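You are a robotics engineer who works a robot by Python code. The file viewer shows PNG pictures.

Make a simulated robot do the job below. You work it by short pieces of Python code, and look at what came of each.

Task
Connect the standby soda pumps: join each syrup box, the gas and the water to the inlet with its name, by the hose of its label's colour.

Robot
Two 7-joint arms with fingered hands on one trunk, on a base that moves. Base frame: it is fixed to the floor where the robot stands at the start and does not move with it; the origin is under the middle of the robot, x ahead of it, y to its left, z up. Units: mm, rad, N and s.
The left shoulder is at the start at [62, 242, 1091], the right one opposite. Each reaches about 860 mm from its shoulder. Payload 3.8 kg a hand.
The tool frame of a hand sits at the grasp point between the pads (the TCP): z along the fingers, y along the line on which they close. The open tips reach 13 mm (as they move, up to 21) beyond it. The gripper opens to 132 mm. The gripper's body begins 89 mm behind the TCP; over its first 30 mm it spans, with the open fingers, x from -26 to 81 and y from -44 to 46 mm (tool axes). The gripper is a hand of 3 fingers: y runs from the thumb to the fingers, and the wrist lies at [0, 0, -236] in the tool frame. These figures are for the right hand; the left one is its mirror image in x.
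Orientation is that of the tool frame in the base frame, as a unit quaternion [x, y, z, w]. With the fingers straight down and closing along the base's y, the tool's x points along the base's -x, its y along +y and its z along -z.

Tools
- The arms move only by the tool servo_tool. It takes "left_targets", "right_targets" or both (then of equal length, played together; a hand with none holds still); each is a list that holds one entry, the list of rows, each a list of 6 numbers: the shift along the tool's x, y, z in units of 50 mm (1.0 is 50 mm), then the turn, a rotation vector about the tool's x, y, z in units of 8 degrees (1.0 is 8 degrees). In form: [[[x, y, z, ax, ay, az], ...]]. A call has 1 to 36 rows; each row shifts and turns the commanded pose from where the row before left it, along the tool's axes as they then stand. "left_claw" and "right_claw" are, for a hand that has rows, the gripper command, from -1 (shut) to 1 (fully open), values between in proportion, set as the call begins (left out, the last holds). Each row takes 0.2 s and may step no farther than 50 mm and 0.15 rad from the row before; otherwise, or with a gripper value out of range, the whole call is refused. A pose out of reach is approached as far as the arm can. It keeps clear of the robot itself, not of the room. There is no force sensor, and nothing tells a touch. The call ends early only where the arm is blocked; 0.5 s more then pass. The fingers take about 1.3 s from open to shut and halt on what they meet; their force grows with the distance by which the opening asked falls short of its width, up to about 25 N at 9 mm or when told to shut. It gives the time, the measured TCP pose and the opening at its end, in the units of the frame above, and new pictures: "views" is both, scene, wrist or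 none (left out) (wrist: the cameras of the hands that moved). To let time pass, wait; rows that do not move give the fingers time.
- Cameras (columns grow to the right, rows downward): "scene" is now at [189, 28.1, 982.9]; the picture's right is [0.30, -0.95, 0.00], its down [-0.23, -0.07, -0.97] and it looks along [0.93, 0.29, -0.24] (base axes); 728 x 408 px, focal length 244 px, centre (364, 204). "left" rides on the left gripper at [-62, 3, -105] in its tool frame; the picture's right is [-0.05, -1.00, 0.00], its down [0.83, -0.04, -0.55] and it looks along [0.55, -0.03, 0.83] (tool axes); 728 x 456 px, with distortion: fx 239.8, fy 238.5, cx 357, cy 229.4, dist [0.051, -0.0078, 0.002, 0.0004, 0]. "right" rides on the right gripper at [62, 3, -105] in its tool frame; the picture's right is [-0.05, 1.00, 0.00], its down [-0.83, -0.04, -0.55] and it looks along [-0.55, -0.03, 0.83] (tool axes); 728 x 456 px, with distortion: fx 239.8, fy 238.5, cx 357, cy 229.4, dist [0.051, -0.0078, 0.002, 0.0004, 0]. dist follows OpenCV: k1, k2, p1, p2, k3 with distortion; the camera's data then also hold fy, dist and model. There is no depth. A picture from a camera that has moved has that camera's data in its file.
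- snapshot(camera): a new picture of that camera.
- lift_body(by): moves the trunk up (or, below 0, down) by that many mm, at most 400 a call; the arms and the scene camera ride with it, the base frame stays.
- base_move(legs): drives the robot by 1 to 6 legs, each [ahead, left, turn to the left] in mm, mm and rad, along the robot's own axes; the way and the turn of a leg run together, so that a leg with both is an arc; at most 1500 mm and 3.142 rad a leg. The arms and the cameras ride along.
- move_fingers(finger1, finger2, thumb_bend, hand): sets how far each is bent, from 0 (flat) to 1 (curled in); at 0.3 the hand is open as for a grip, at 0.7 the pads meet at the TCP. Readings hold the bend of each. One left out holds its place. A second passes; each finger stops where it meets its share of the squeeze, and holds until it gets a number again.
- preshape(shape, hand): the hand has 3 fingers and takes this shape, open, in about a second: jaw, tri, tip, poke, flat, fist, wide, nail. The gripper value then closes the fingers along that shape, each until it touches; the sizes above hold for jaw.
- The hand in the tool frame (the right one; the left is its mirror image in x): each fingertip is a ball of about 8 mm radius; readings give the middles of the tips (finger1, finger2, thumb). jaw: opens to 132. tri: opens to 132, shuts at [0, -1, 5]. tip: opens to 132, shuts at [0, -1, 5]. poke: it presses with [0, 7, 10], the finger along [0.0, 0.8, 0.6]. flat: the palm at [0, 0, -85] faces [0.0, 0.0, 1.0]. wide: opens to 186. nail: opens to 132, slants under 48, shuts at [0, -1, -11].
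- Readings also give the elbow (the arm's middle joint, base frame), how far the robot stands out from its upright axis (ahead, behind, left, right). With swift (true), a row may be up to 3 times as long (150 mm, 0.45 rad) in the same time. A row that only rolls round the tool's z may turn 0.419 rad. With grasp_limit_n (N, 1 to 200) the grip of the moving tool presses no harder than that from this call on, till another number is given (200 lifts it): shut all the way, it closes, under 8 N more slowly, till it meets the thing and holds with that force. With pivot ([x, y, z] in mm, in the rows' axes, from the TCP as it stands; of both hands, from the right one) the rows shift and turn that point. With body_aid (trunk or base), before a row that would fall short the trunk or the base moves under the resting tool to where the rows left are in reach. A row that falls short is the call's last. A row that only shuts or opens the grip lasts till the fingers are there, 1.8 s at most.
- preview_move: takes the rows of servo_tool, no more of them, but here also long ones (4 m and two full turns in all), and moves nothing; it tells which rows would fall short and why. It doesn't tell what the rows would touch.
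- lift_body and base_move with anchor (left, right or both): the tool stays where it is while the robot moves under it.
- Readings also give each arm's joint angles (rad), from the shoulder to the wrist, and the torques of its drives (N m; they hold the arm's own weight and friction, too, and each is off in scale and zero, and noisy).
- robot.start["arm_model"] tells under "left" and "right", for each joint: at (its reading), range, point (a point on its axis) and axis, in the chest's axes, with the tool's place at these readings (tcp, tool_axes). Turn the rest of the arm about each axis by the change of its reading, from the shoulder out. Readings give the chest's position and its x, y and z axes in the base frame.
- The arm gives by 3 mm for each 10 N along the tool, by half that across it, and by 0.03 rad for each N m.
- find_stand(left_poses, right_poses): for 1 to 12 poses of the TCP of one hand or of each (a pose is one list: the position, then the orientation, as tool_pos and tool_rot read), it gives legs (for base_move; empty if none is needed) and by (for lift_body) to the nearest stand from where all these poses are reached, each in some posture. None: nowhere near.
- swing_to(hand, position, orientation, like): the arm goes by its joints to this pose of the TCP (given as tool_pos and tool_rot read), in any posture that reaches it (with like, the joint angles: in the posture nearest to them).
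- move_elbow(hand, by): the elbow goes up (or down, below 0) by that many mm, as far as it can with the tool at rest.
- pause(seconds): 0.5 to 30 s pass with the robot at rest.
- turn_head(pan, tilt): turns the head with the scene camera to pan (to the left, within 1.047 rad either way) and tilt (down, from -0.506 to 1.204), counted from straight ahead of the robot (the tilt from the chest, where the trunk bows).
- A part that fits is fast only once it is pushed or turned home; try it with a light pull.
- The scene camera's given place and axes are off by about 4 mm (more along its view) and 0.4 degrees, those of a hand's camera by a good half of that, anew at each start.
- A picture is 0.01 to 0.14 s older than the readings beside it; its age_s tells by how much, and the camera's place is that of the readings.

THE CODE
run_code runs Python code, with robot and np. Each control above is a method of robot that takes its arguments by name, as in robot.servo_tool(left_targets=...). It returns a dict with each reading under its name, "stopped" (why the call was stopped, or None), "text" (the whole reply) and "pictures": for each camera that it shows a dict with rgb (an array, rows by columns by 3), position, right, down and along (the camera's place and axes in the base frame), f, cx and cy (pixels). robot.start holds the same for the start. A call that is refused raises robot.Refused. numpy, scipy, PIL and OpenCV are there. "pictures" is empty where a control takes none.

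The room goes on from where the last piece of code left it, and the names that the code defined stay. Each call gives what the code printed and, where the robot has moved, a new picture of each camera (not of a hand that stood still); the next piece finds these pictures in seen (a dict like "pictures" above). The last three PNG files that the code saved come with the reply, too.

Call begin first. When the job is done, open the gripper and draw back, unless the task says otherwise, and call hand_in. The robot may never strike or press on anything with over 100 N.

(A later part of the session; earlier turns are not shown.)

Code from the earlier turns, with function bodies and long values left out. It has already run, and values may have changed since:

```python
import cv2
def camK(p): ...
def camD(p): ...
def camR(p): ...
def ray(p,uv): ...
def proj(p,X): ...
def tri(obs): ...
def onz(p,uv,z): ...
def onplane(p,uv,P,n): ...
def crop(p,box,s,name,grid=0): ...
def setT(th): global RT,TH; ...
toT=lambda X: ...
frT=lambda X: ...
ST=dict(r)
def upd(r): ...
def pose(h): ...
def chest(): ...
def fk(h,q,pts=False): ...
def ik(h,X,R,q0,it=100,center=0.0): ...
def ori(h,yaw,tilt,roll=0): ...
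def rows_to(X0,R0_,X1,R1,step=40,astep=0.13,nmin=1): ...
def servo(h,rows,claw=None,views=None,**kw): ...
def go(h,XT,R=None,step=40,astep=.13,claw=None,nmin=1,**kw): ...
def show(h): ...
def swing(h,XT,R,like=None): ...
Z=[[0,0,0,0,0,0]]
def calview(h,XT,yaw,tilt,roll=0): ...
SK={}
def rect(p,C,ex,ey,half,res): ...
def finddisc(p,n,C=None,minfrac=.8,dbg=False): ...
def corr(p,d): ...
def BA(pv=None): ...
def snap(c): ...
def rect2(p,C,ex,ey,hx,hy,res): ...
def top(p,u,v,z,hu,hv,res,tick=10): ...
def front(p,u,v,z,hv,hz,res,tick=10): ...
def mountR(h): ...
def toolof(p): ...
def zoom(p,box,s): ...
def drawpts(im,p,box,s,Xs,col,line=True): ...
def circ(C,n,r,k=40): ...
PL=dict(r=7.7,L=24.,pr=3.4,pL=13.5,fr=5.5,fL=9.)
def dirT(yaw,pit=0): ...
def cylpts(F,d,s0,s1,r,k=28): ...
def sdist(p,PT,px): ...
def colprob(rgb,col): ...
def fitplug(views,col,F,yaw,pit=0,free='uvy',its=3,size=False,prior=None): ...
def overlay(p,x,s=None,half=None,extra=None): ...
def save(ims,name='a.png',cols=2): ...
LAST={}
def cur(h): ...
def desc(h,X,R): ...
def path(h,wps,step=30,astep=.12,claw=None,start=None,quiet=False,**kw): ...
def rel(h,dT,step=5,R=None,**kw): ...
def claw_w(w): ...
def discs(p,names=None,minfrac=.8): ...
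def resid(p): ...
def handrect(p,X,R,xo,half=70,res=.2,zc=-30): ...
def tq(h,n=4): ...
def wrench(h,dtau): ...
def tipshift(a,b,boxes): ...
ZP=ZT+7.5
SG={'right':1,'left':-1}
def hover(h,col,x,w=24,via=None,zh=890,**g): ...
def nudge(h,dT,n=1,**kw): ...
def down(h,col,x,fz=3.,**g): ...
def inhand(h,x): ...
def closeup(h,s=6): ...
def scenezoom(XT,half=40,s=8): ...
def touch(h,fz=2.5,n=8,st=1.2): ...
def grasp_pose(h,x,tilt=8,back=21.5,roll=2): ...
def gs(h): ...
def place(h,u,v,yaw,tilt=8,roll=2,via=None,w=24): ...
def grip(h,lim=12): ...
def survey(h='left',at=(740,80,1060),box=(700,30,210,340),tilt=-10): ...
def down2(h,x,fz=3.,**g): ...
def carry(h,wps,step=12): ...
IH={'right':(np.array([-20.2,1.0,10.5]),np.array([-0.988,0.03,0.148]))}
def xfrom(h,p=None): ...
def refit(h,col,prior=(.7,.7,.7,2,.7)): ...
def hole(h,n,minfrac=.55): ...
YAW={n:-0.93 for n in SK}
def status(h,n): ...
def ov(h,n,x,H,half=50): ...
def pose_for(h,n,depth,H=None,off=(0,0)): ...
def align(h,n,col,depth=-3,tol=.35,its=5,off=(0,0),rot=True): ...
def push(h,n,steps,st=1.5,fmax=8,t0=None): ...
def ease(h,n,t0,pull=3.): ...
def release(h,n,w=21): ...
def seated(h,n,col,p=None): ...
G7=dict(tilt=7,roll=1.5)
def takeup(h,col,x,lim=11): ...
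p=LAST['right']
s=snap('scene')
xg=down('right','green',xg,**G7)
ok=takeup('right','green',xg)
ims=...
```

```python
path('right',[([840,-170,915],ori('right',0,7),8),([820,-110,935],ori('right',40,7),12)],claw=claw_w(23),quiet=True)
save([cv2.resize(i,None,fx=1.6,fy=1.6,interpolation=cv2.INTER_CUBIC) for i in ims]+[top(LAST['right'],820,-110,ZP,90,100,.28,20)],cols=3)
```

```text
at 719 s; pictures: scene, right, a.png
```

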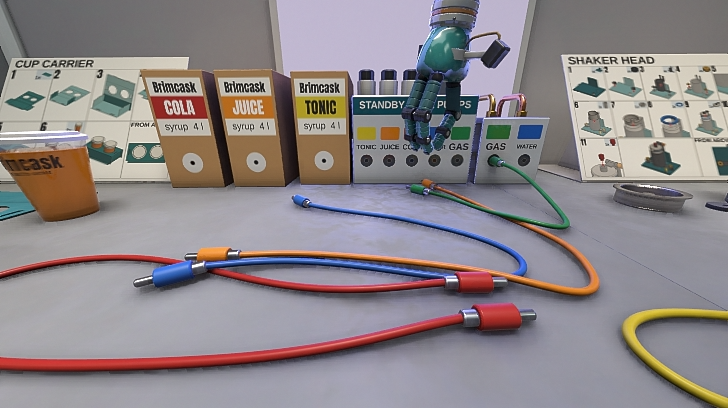

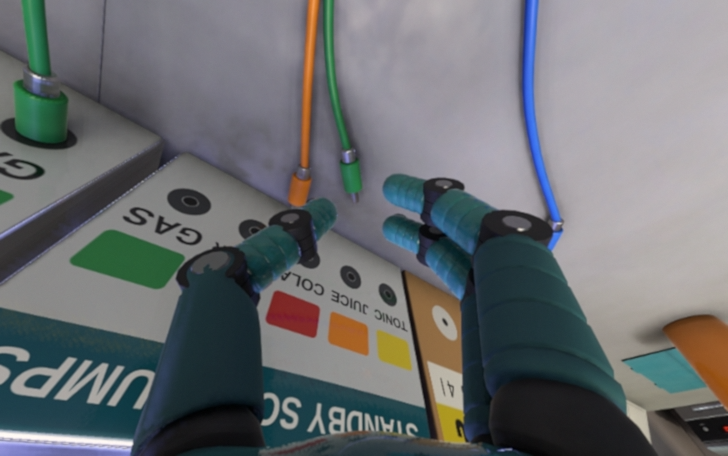

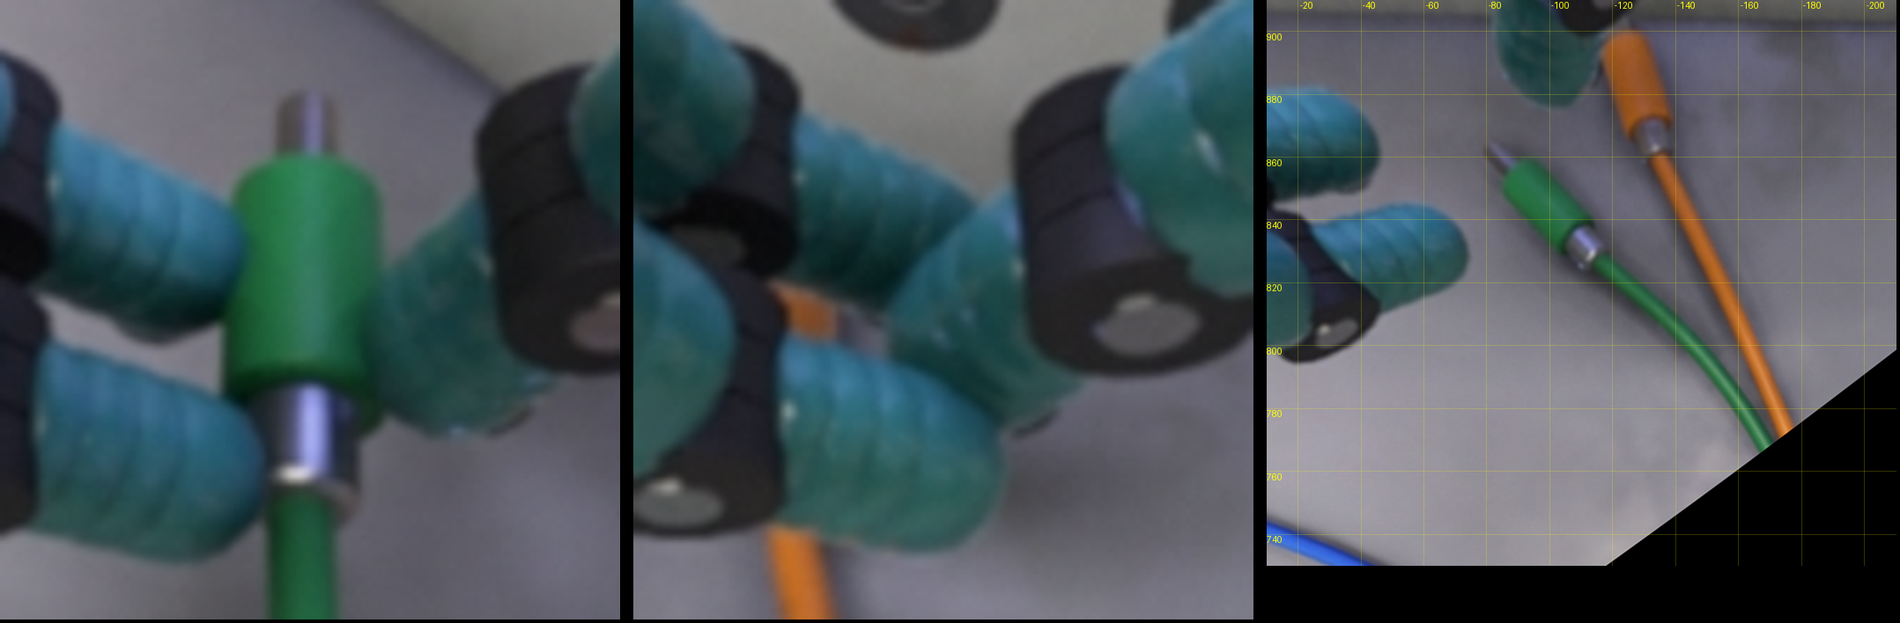

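```python
def griptest(h,n,shape,lim,dz=0,tilt=7,fmax=6.5):
    zt={'jaw':4.5,'nail':-11.3}[shape]
    R=ori(h,YAW[n],tilt,0);Rt=RT.T@R;X=SK[n]-dirT(YAW[n])*22.5+[0,0,2.2+dz]-Rt@np.array([0,0,zt])
    path(h,[(X+[-6,0,22],R,12),(X,R,4)],quiet=True);
    for k in range(2):
        e=X-toT(toolof(LAST[h])[0])
        if np.abs(e).max()>.8:nudge(h,e)
    t0=tq(h)
    servo(h,Z*3,claw=-1,grasp_limit_n=5);upd(robot.pause(seconds=.7));servo(h,Z*2,claw=-1,grasp_limit_n=lim);upd(robot.pause(seconds=.5));Xc,_=cur(h)
    print(shape,lim,'err',(toT(Xc)-X).round(1),gs(h),wrench(h,tq(h,3)-t0).round(1));ims=[closeup(h,3)]
    for i in range(7):
        Xc,_=nudge(h,[0,0,1.]);F=wrench(h,tq(h,3)-t0);print('   dz %.1f'%(toT(Xc)[2]-X[2]),F.round(1),gs(h)[:2]);ims.append(closeup(h,3))
        if abs(F[2])>fmax or ST[h+'_gripper_width']<6:break
    servo(h,Z*3,claw=claw_w(22));upd(robot.pause(seconds=.5));cur(h);nudge(h,[-8,0,22],4)
    return ims
path('right',[([850,-255,935],ori('right',-1,7))],claw=claw_w(22),quiet=True)
ims=griptest('right','gas','jaw',11)
save(ims,cols=4)
```

```text
jaw 11 err [ 1.1 -0.7  0. ] ('w 7.9', array([ 12.5,  13.8, -12.9]), array([4.7, 4.4, 4.4]), [0.68, 0.67, 0.68]) [-0.1  0.3  0.6]
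   dz 2.2 [-0.  -1.8 -1. ] ('w 7.9', array([ 12.5,  13.8, -12.9]))
   dz 2.4 [ 0.1 -0.6 -0.4] ('w 8.0', array([ 10.4,  11.6, -11.7]))
   dz 5.9 [-2.2  0.1  3.9] ('w 4.8', array([ 7.6, 10. , -7. ]))
at 744 s; pictures: scene, right, a.png
```

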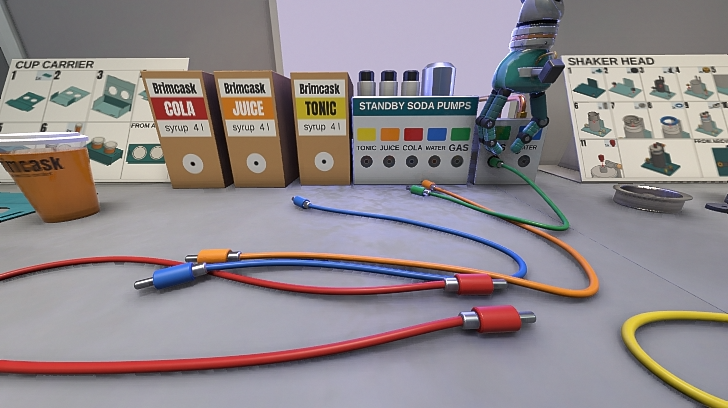

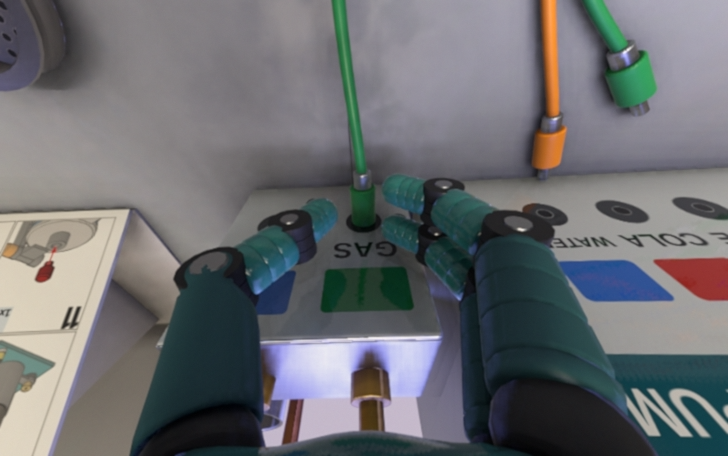

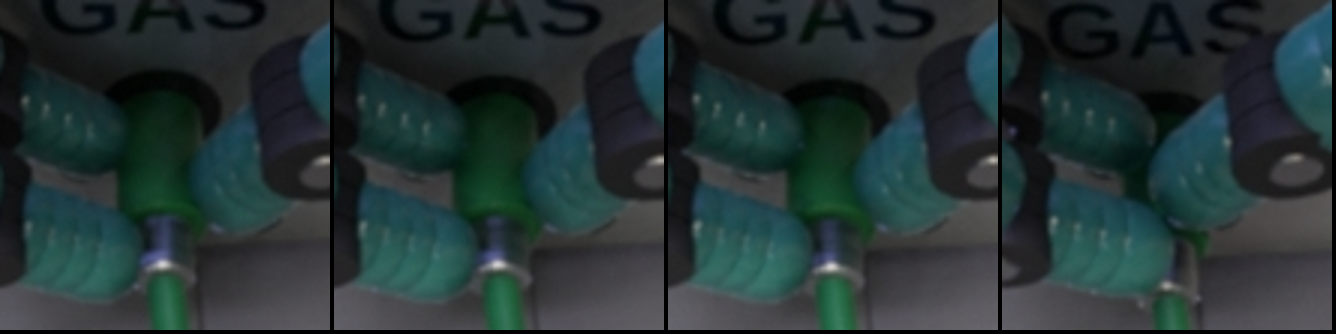

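```python
ims2=griptest('right','gas','jaw',11,dz=-3.5)
upd(robot.preshape(shape='nail',hand='right'));servo('right',Z*2,claw=claw_w(22))
ims3=griptest('right','gas','nail',11,dz=.5)
save(ims2,cols=4);save(ims3,'b.png',cols=4)
```

```text
jaw 11 err [ 1.5 -0.   0.2] ('w 9.6', array([ 11.7,  13.8, -13.9]), array([5.1, 4.9, 4.5]), [0.68, 0.66, 0.67]) [-0.4  0.2  0.3]
   dz 1.4 [-0.7  0.2 -1.4] ('w 9.6', array([ 11.7,  13.8, -13.9]))
   dz 1.7 [-0.7  0.5 -1.9] ('w 10.4', array([ 11.7,  13.8, -13.9]))
   dz 2.4 [ 2.2  0.  -1.8] ('w 10.0', array([ 11.7,  13.8, -13.9]))
   dz 3.4 [-0.8  0.4 -2.6] ('w 10.0', array([ 11.7,  13.8, -13.9]))
   dz 5.3 [-1.   0.1 -2. ] ('w 10.7', array([ 11.7,  13.1, -13.2]))
   dz 9.3 [-0.9  1.4  3.5] ('w 6.4', array([ 9.8,  8.8, -7.4]))
   dz 9.8 [-1.1  0.4  3.3] ('w 6.1', array([ 9.3,  8.8, -7.4]))
nail 11 err [-0.   0.3  0.1] ('w 7.8', array([  9. ,  12. , -14.4]), array([-11.1, -11.4, -11.8]), [0.74, 0.72, 0.57]) [-0.1  1.1  0.7]
   dz 1.7 [-0.5  2.5 -1.7] ('w 7.5', array([  9.5,  13.9, -14.4]))
   dz 1.8 [-3.   2.9 -2.3] ('w 7.0', array([  9.5,  13.9, -14.4]))
   dz 1.9 [-2.8  2.8 -2.2] ('w 7.0', array([  9.5,  13.9, -14.4]))
   dz 3.4 [-1.6  2.  -3.1] ('w 6.8', array([ 10.5,  12.2, -14.4]))
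   dz 3.5 [-1.1  2.7 -3.6] ('w 6.8', array([ 10.5,  13.4, -14.4]))
   dz 4.3 [-3.7  3.1 -3.9] ('w 6.1', array([ 10.5,  12. , -14.2]))
   dz 5.0 [-1.5  2.9 -4.2] ('w 6.3', array([ 10.5,  12. , -14.2]))
at 811 s; pictures: scene, right, a.png, b.png
```

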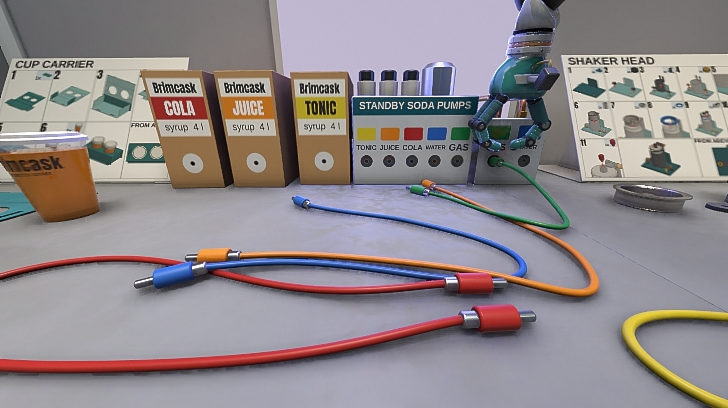

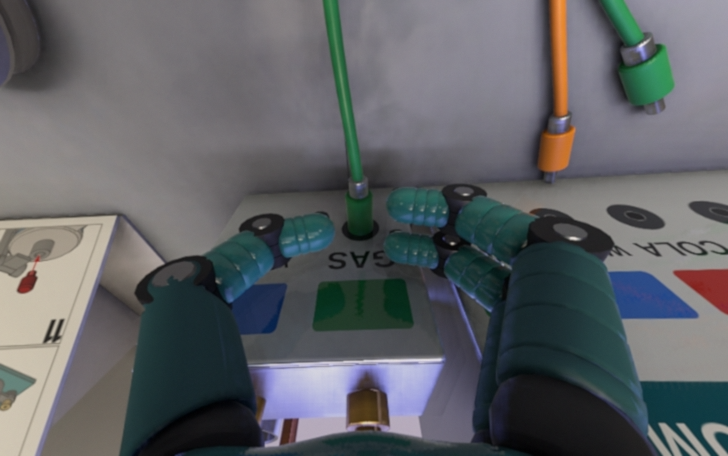

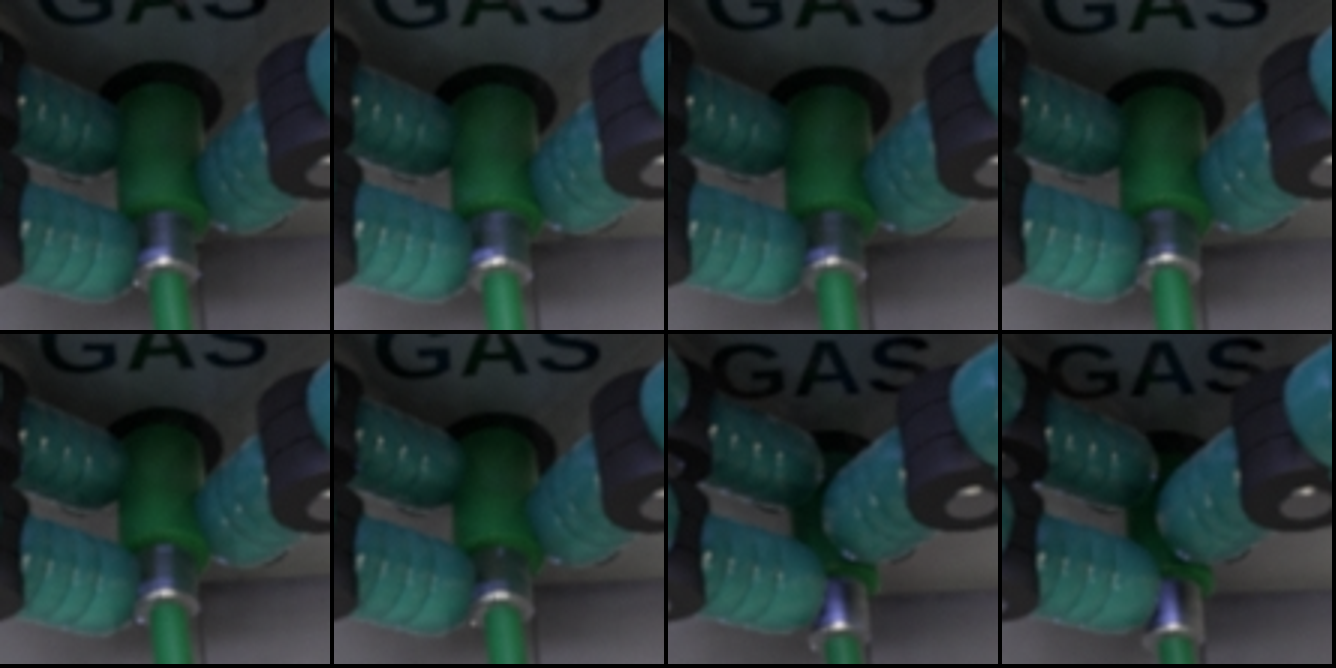

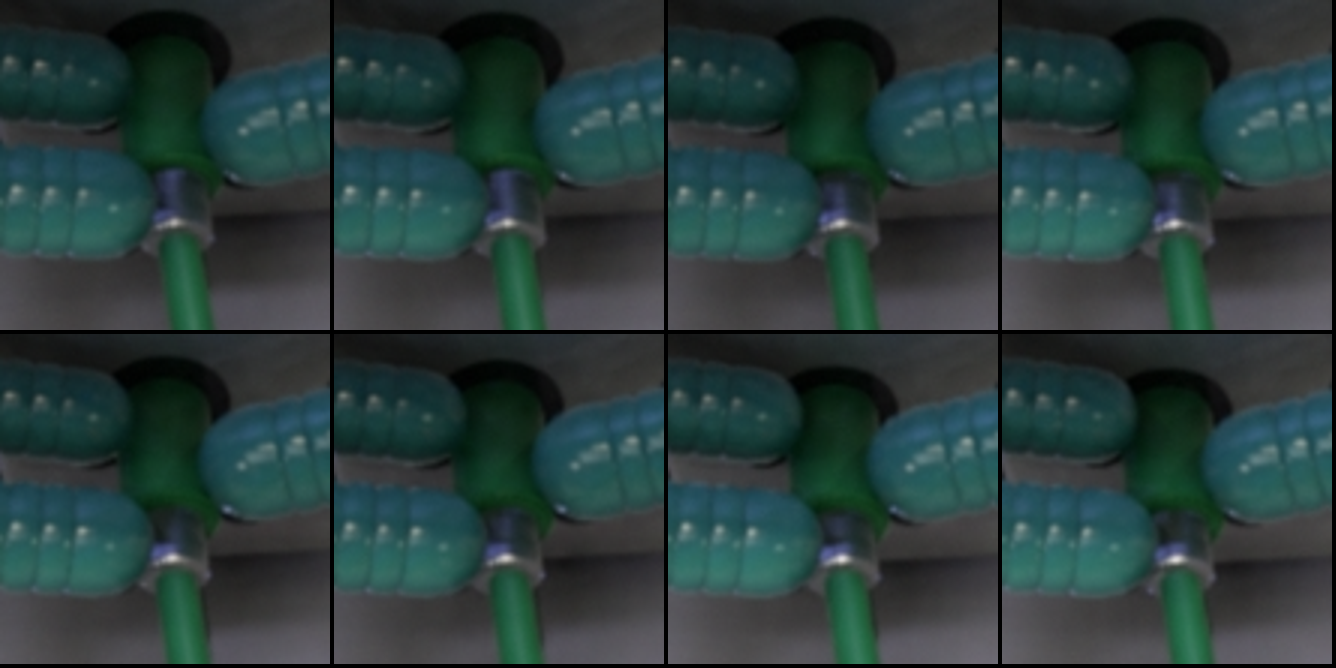

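```python
path('right',[([840,-250,930],ori('right',-1,7)),([840,-60,930],None),([855,-60,885],ori('right',-1,7),8),([866,-60,884],None,4)])
nudge('right',[1.5,0,0]);t0=tq('right')
for i in range(14):
    X,R=nudge('right',[1.7,0,0]);F=wrench('right',tq('right',2)-t0);g=909-toT(X)[0];print('gap %.1f z %.1f'%(g,toT(X)[2]),F.round(1))
    if F[0]<-2.2 or g<21.5:break
nudge('right',[-25,0,0],3);
```

```text
right T [866.1 -61.1 884.2] yaw -0.7 tilt 6.8 roll 0.2 w 22.0 err [ 0.1 -1.1  0.2] q [1.927, 0.642, -1.293, 1.134, 1.503, -1.499, -0.648]
gap 40.3 z 884.7 [0.2 0.2 0. ]
gap 39.6 z 884.7 [-0.  -0.1  0.1]
gap 38.1 z 884.9 [0.3 0.4 0. ]
gap 35.7 z 885.1 [ 0.2  0.3 -0.2]
gap 33.6 z 885.3 [ 0.4  0.4 -0.4]
gap 32.1 z 884.9 [ 0.3  0.4 -0.4]
gap 30.5 z 883.5 [ 0.3 -0.1 -0.2]
gap 27.7 z 885.0 [ 0.3  0.2 -0.4]
gap 27.1 z 884.4 [ 0.4  0.3 -0.4]
gap 24.6 z 884.3 [ 0.6  0.5 -0.3]
gap 23.2 z 885.4 [ 0.4  0.6 -0.3]
gap 20.3 z 885.2 [ 0.8  0.7 -0.4]
at 844 s; pictures: scene, right
```

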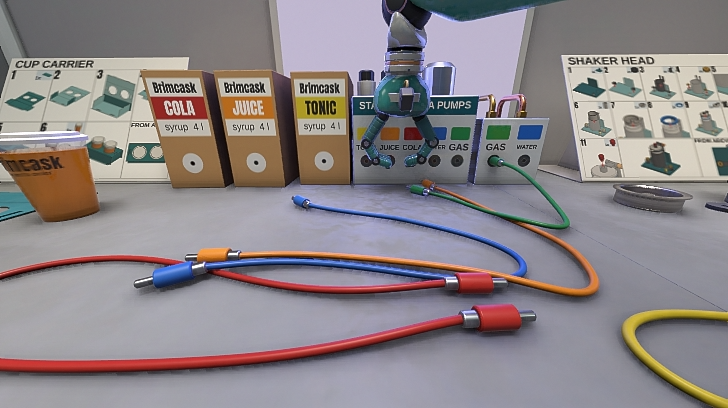

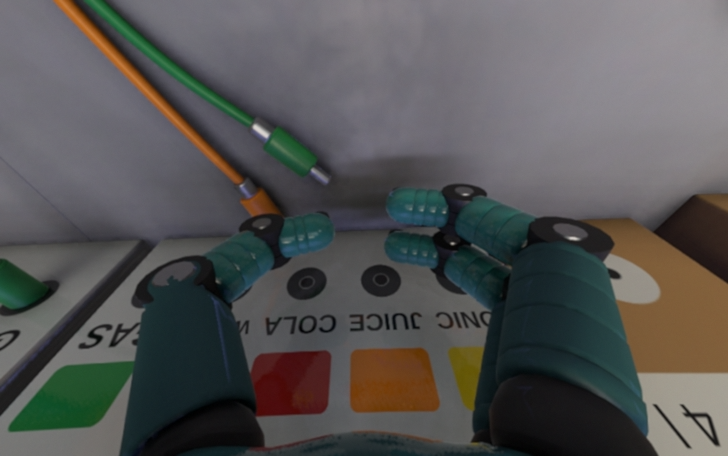

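```python
xg=fitplug([LAST['right']],'green',[853,-88,ZP],47);print(xg)
nudge('right',[-15,0,40],4)
upd(robot.preshape(shape='jaw',hand='right'));servo('right',Z,claw=claw_w(23))
G0=dict(tilt=0,back=18,roll=0)
xg=hover('right','green',xg,w=23,**G0)
xg=down('right','green',xg,**G0)
class Lost(Exception):pass
ok=grip('right',10)
if ok:
    ims=carry('right',[([805,-45,866],62,0)],step=6)
    if ST['right_gripper_width']>7: place('right',802,-40,62,tilt=0,roll=0,w=22)
save([top(LAST['right'],810,-70,ZP,90,110,.28,20)])
```

```text
[853.747 -92.11  848.9    43.071   0.      7.5    26.   ]
right T [ 840.  -102.6  888.9] yaw 42.9 tilt 0.0 roll 0.0 w 23.5 err [-0.6  1.8 -1.1] q [1.92, 0.747, -1.293, 1.196, 1.613, -1.58, -1.454]
plug [851.4 -90.  848.9  43.3   0. ]
plug [853.  -90.2 848.9  43.3   0. ]
  z 857.5 [-0.2  0.1  0.1]
  z 855.8 [0.1 0.2 0.2]
  z 855.6 [0.3 0.2 1.2]
  z 855.7 [-0.   0.1  2.9]
  z 854.9 [-0.5 -0.6  6.2]
right T [ 839.1 -103.1  854.9] yaw 43.4 tilt -0.1 roll -0.2 w 22.8 target [ 839.9 -102.5  854.6]
grip ('w 11.3', array([ 12.4,  13.5, -14.1]), array([4.3, 5.8, 4.5]), [0.67, 0.67, 0.67]) -> ('w 11.3', array([ 12. ,  13.5, -14.1]), array([5.1, 5.8, 4.5]), [0.67, 0.67, 0.67])
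right T [805.5 -46.3 865.8] yaw 62.1 tilt 0.4 roll -0.2 w 11.4 [ 12.   13.5 -14.1]
right T [801.1 -39.7 855.6] yaw 62.2 tilt -0.3 roll 0.0 w 11.4 err [-0.9  0.3 -1.5] q [1.878, 0.644, -1.302, 1.297, 1.56, -1.543, -1.599]
at 884 s; pictures: scene, right, a.png
```

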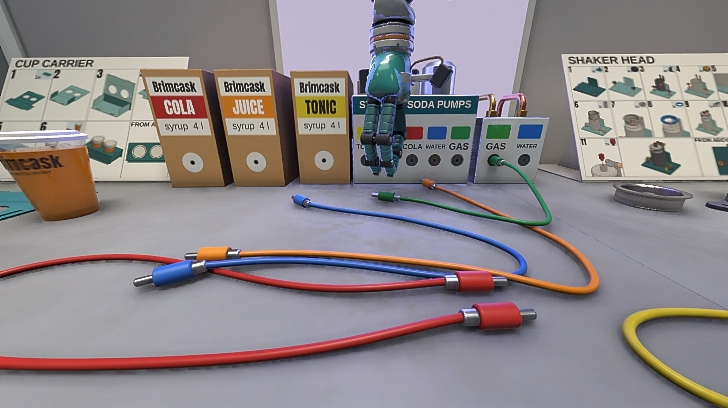

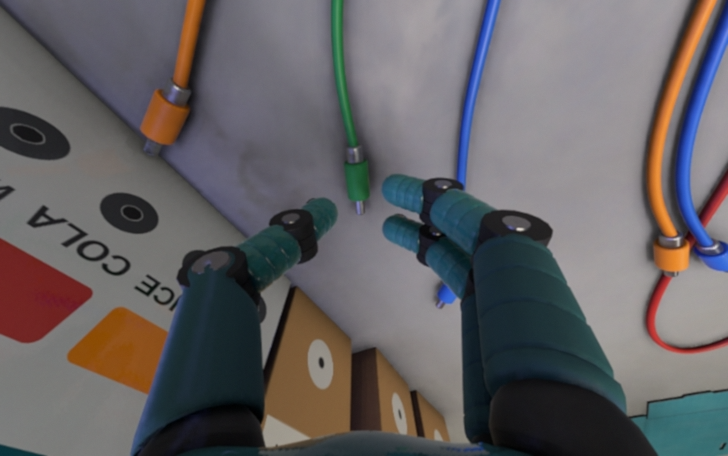

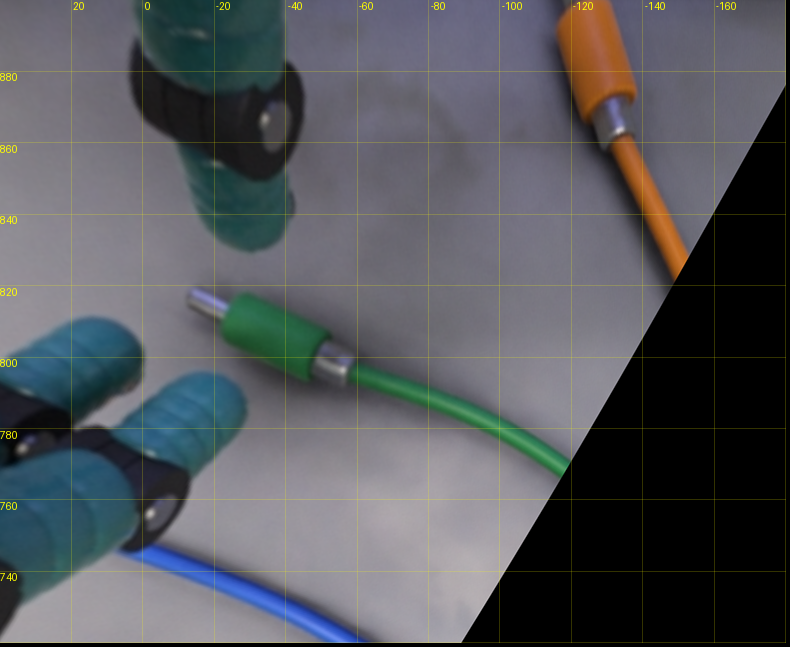

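```python
upd(robot.preshape(shape='nail',hand='right'));servo('right',Z*2,claw=claw_w(23))
for tilt,roll in((6,0),(6,4),(6,8)):
    R=ori('right',0,tilt,roll)
    path('right',[([860,30,880],R),([860,30,850],R,6),([860,30,845],R,3)],quiet=True)
    Xc,F=touch('right',n=10,st=1.3);print(tilt,roll,Xc.round(1),ST['right_tool_pos'][2],F.round(1),gs('right'))
    nudge('right',[0,0,15],2)
nudge('right',[-20,0,40],3);
```

```text
6 0 [859.8  31.2 839.4] 838.2 [0.5 0.7 2.6] ('w 23.9', array([ 19.4,  20.7, -20.5]), array([-11.2, -11.4, -12.1]), [0.69, 0.68, 0.52])
6 4 [859.4  29.2 837.4] 838.4 [0.7 0.2 4.1] ('w 24.0', array([ 19.5,  20.7, -21.3]), array([-11.4, -11.4, -11.8]), [0.68, 0.68, 0.53])
6 8 [861.5  28.  838.7] 839.5 [ 0.3 -0.9  3.9] ('w 24.1', array([ 19.5,  20.7, -20.7]), array([-11.4, -11.4, -12.5]), [0.68, 0.68, 0.52])
at 953 s; pictures: scene, right
```

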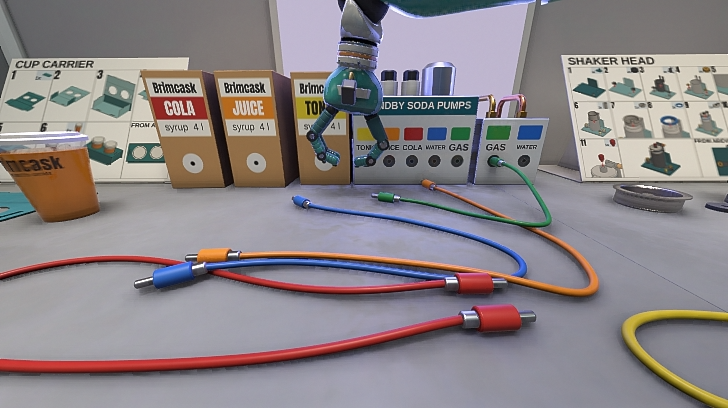

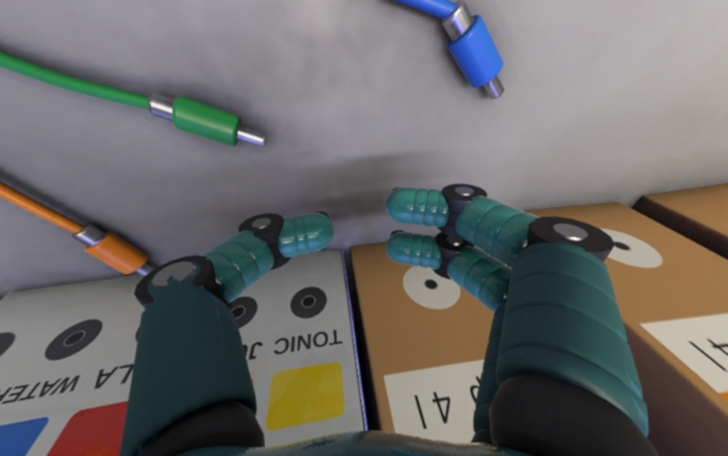

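```python
_gp_jaw=grasp_pose
def grasp_pose(h,x,tilt=6.5,back=22,roll=4):
    if ST[h+'_shape']!='nail':return _gp_jaw(h,x,tilt,back,roll)
    d=dirT(x[3]);R=ori(h,x[3],tilt,roll*SG[h]);Rt=RT.T@R
    X=np.array(x[:3],float)-d*back;X=X-Rt@np.array([0,0,-11.5]);X[2]=838.+(tilt-6)*.2
    return X,R
def closeup(h,s=6):
    y0=180 if ST[h+'_shape']=='nail' else 165
    return np.array(zoom(LAST[h],(305,y0,415,y0+110),s))[::-1,::-1]
def held(h):
    f=np.array(ST[h+'_fingertips']);return (f[:2,1].mean()-f[2,1])>19
def takeup(h,col,x,lim=11):
    servo(h,Z*3,claw=-1,grasp_limit_n=5);upd(robot.pause(seconds=.7))
    servo(h,Z*2,claw=-1,grasp_limit_n=lim);upd(robot.pause(seconds=.5));cur(h);a=gs(h)
    F,d=inhand(h,np.r_[x[0],x[1],ZP,x[3],0]);F[1]=-.7;d[1]=0;IH[h]=(F,d/np.linalg.norm(d))
    nudge(h,[0,0,14],4);print('grip',a,'->',gs(h))
    if not held(h):raise Lost()
    return refit(h,col,prior=(.4,.4,.3,1,.4))
def carry(h,wps,step=10,roll=0):
    ims=[]
    for X,yaw,*t in wps:
        path(h,[(X,ori(h,yaw,t[0] if t else 6.5,t[1] if len(t)>1 else roll),step)],astep=.07,quiet=True);print(desc(h,*toolof(LAST[h])),gs(h)[1]);ims.append(closeup(h,4))
        if not held(h):save(ims,cols=4);raise Lost()
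    return ims
xg=hover('right','green',[811,-25,ZP,62,0],w=23,zh=875)
xg=down('right','green',xg)
im0=closeup('right')
x=takeup('right','green',xg)
save([im0,closeup('right'),overlay(LAST['right'],x)],cols=3)
```

```text
right T [799.9 -43.9 876.9] yaw 61.4 tilt 6.3 roll 4.0 w 23.3 err [-0.7 -1.   1.9] q [1.845, 0.738, -1.225, 1.375, 1.62, -1.489, -1.616]
plug [810.1 -26.7 848.9  64.6   0. ]
plug [810.2 -26.3 848.9  64.6   0. ]
  z 840.9 [ 0.1  0.3 -0.1]
  z 838.8 [-0.1  0.3  1.5]
  z 838.1 [-0.3  0.   4.1]
right T [799.6 -44.2 838.1] yaw 64.1 tilt 6.4 roll 3.9 w 24.2 target [800.6 -44.6 838.1]
grip ('w 10.0', array([ 11.2,  11.8, -15.1]), array([-10.5, -10.6, -12.9]), [0.74, 0.73, 0.56]) -> ('w 9.6', array([ 11.2,  11.8, -15.1]), array([-10.5, -10.6, -12.9]), [0.73, 0.73, 0.56])
in hand [-20.9  -1.1  -8.5] [-0.993 -0.032  0.11 ]
at 975 s; pictures: scene, right, a.png
```

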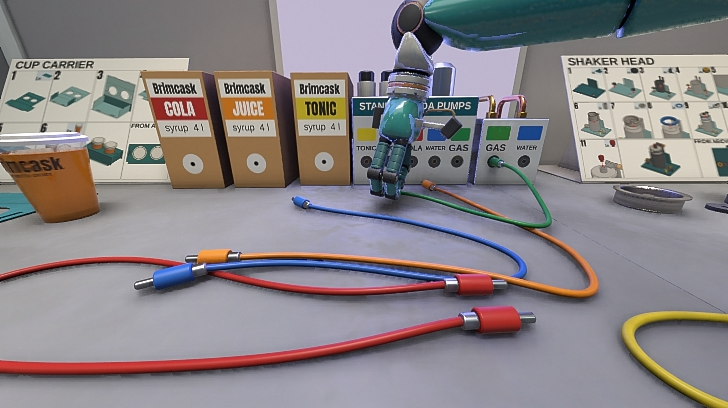

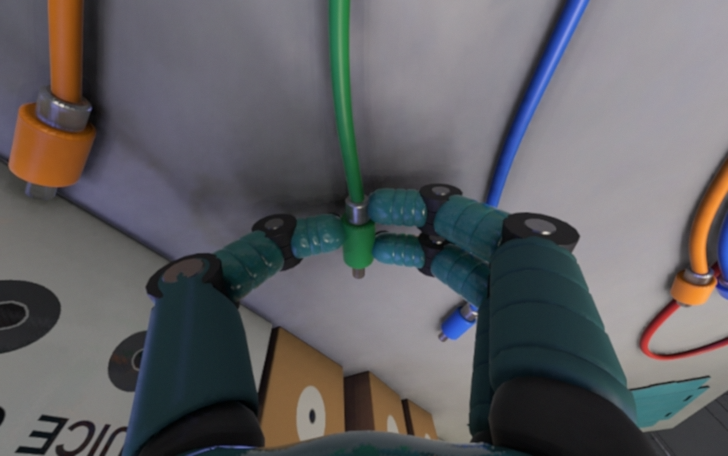

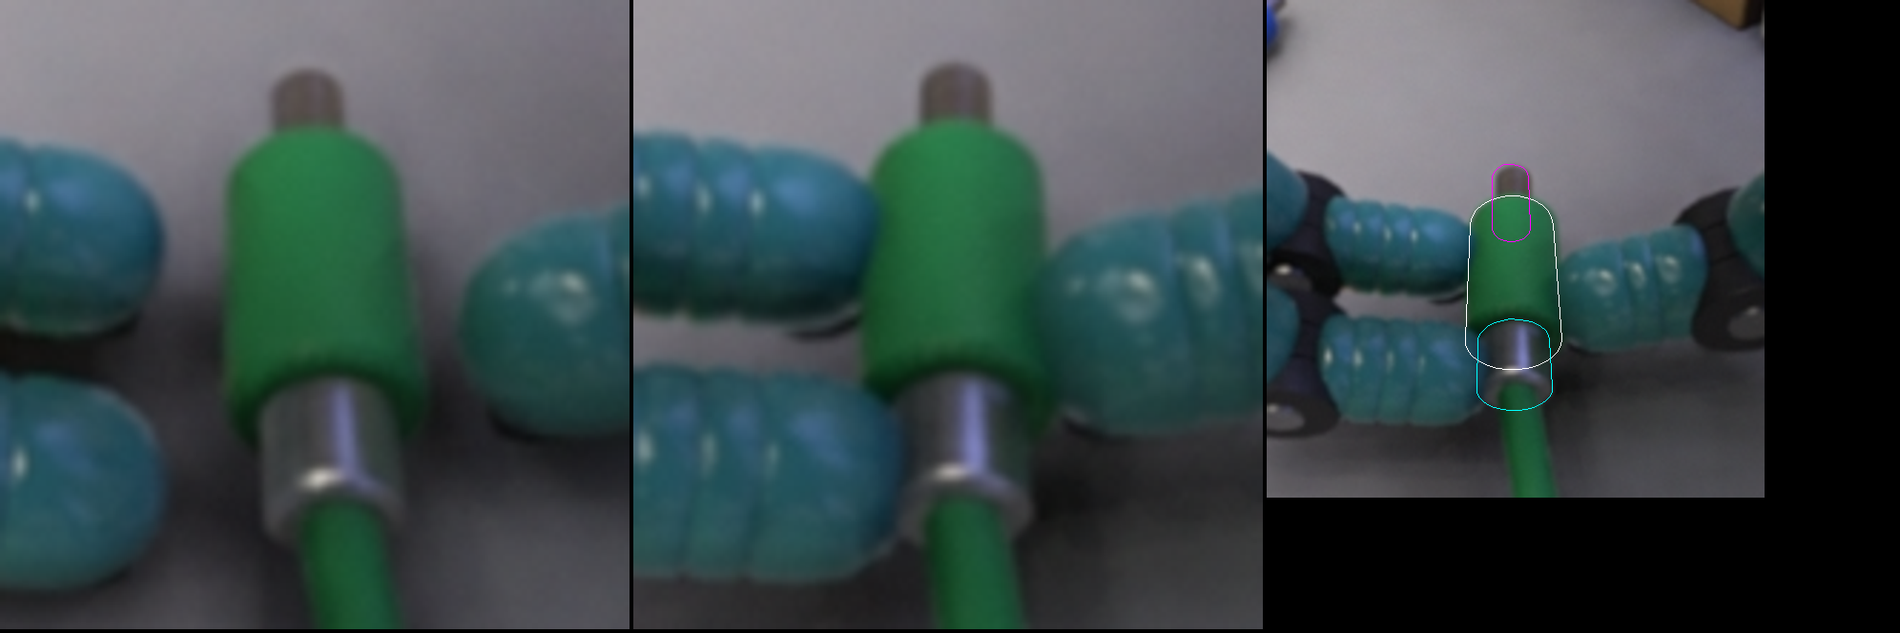

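```python
ims=carry('right',[([810,-60,882],55,6.5,3),([830,-130,890],25,6.5,2),([850,-188,882],1,6.5,0)],step=9)
refit('right','green',prior=(.4,.4,.3,1,.4));x,H,ax,lat=align('right','pG','green')
save([ov('right','pG',x,H),closeup('right',7)],cols=3)
```

```text
right T [811.2 -60.1 882.3] yaw 55.0 tilt 6.4 roll 3.0 w 9.5 [ 10.5  11.9 -15.1]
right T [ 826.6 -129.4  889.1] yaw 24.8 tilt 6.6 roll 2.2 w 9.5 [ 10.5  11.9 -15.1]
right T [ 852.  -187.9  881.6] yaw 0.9 tilt 6.1 roll 0.2 w 9.6 [ 10.5  11.6 -15.1]
in hand [-21.   -1.7  -8.2] [-0.993 -0.043  0.111]
pG depth -20.8  dv -3.3 dz 1.8  yaw -0.6 pitch -0.3  hole-SK [-0.   1.2 -1.5]
in hand [-21.2  -1.7  -7.9] [-0.993 -0.039  0.113]
pG depth -5.5  dv 1.0 dz -0.7  yaw 0.2 pitch 0.1  hole-SK [-0.   0.3 -1.2]
pG depth -4.0  dv 0.0 dz 1.6  yaw -0.0 pitch 0.1  hole-SK [-0.  -0.3  0.4]
pG depth -2.3  dv 0.1 dz -0.2  yaw 0.1 pitch 0.1  hole-SK [-0.   0.6  0.2]
at 986 s; pictures: scene, right, a.png
```

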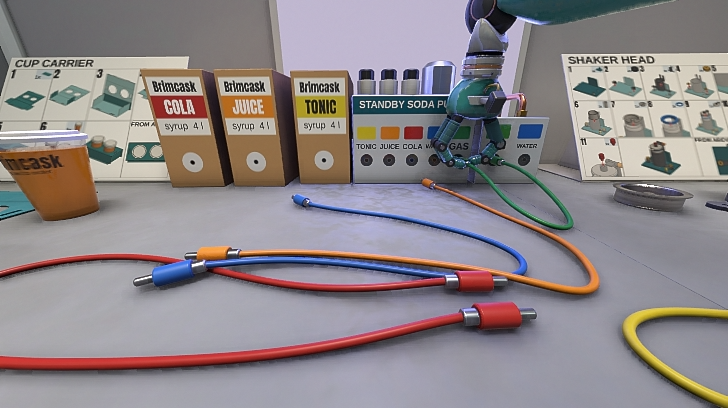

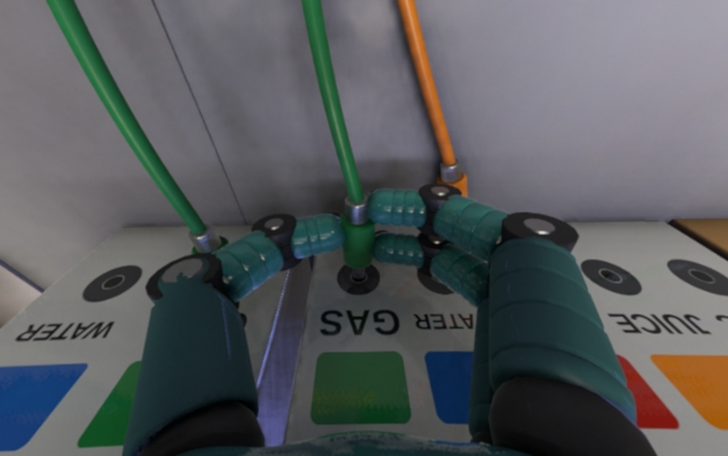

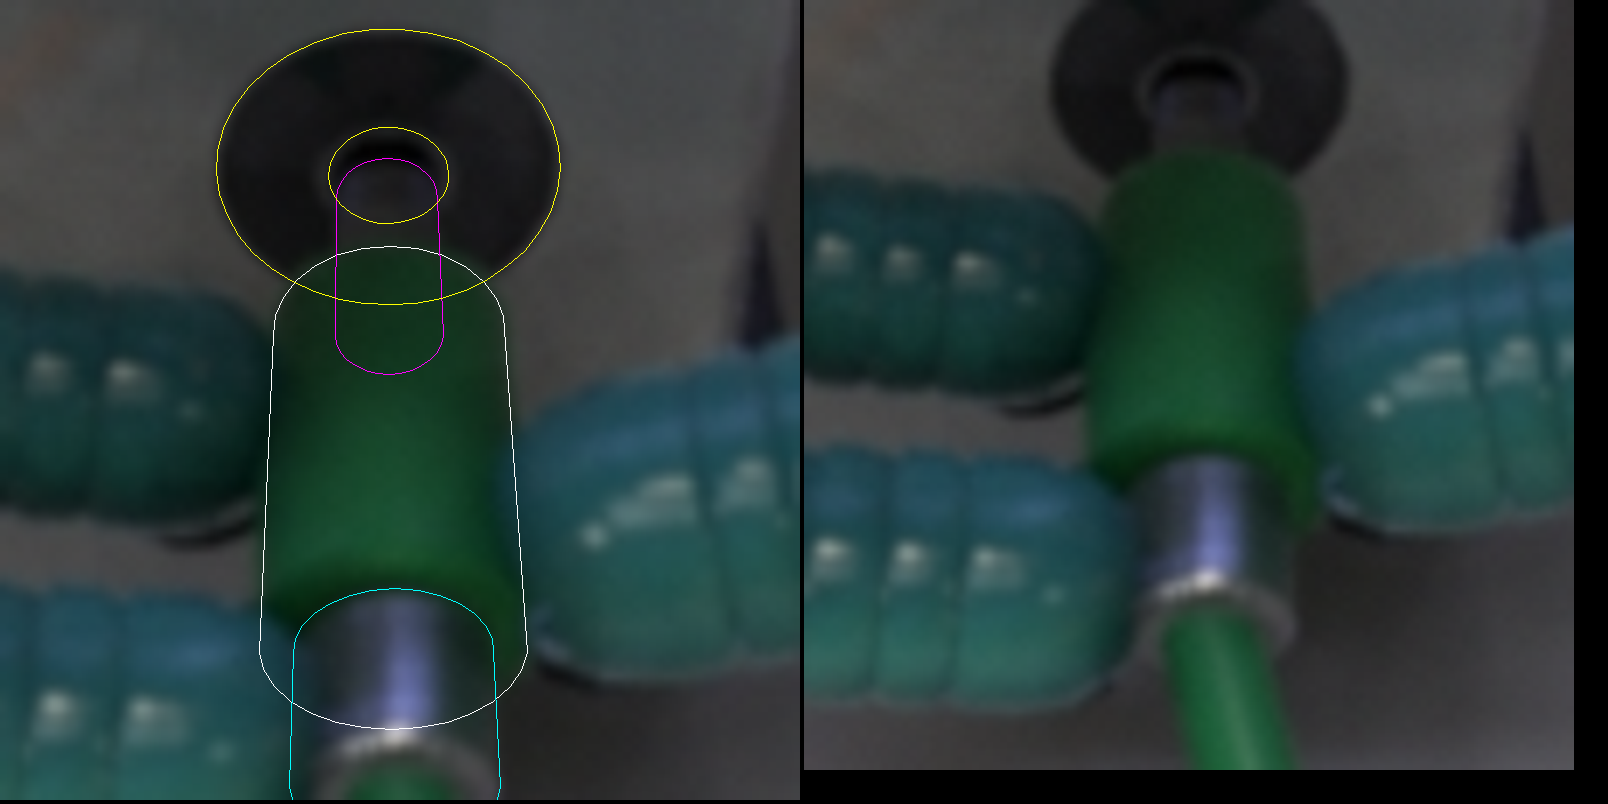

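```python
def push(h,n,steps,st=1.5,fmax=8,t0=None):
    ims=[];t0=tq(h) if t0 is None else t0;y0=195 if ST[h+'_shape']=='nail' else 175
    for i in range(steps):
        X,R=nudge(h,dirT(YAW[n])*st);F=wrench(h,tq(h,2)-t0);x=xfrom(h);e=x[:3]+dirT(x[3],x[4])*PL['pL']-SK[n]
        print('  e',e.round(1),'F',F.round(1),gs(h)[1]);ims.append(np.array(zoom(LAST[h],(322,y0,392,y0+105),4))[::-1,::-1])
        if np.linalg.norm(F)>fmax or (e[0]<2 and F[0]<-5):break
    return ims,t0
servo('right',Z,claw=-1,grasp_limit_n=15)
ims,t0=push('right','pG',18,fmax=16.5)
save(ims,cols=6)
```

```text
e [-1.   0.5 -0.6] F [ 0.2  0.3 -0.3] [ 10.   11.6 -15.1]
  e [ 1.3 -0.7 -2. ] F [ 0.4  0.2 -0.3] [ 10.   11.6 -15.1]
  e [ 2.1 -0.6 -1.6] F [-0.3  1.1 -0. ] [ 10.   11.6 -15.1]
  e [ 2.7 -0.6 -1.4] F [-1.4  0.9 -0. ] [ 10.   11.6 -15.1]
  e [ 3.8 -0.5 -0.4] F [-3.1  1.3  0.1] [ 10.   11.6 -15.1]
  e [ 5.3 -0.5 -1.3] F [-4.9  1.1  0.2] [ 10.   11.6 -15.1]
  e [ 8.  -0.6 -0.2] F [-2.7  0.4  0.2] [ 10.   11.6 -15.1]
  e [ 7.6 -0.4 -1.5] F [-3.8  1.  -0.3] [ 10.   11.6 -15.1]
  e [ 8.8 -0.1  0.2] F [-5.7  0.3 -0.2] [ 10.   11.6 -15.1]
  e [ 9.1 -0.5  0.2] F [-7.2  0.9  0.1] [ 10.   11.6 -15.1]
  e [10.4  0.1 -0.6] F [-10.    1.4   0.6] [ 10.   11.6 -15.1]
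  e [11.4  0.6 -1.8] F [-11.7   0.5   0.4] [ 10.   11.6 -15.1]
  e [15.   0.2 -0.5] F [-9.   1.2  0.1] [ 10.   11.6 -15.1]
  e [15.7 -0.1 -0.9] F [-9.4  1.1  0.1] [ 10.   11.6 -15.1]
  e [15.9  0.1 -0.9] F [-12.3   1.4  -0.1] [ 10.   12.3 -15.1]
  e [15.8  0.3 -0.8] F [-16.7   1.1  -0. ] [ 10.   12.3 -15.1]
at 1021 s; pictures: scene, right, a.png
```

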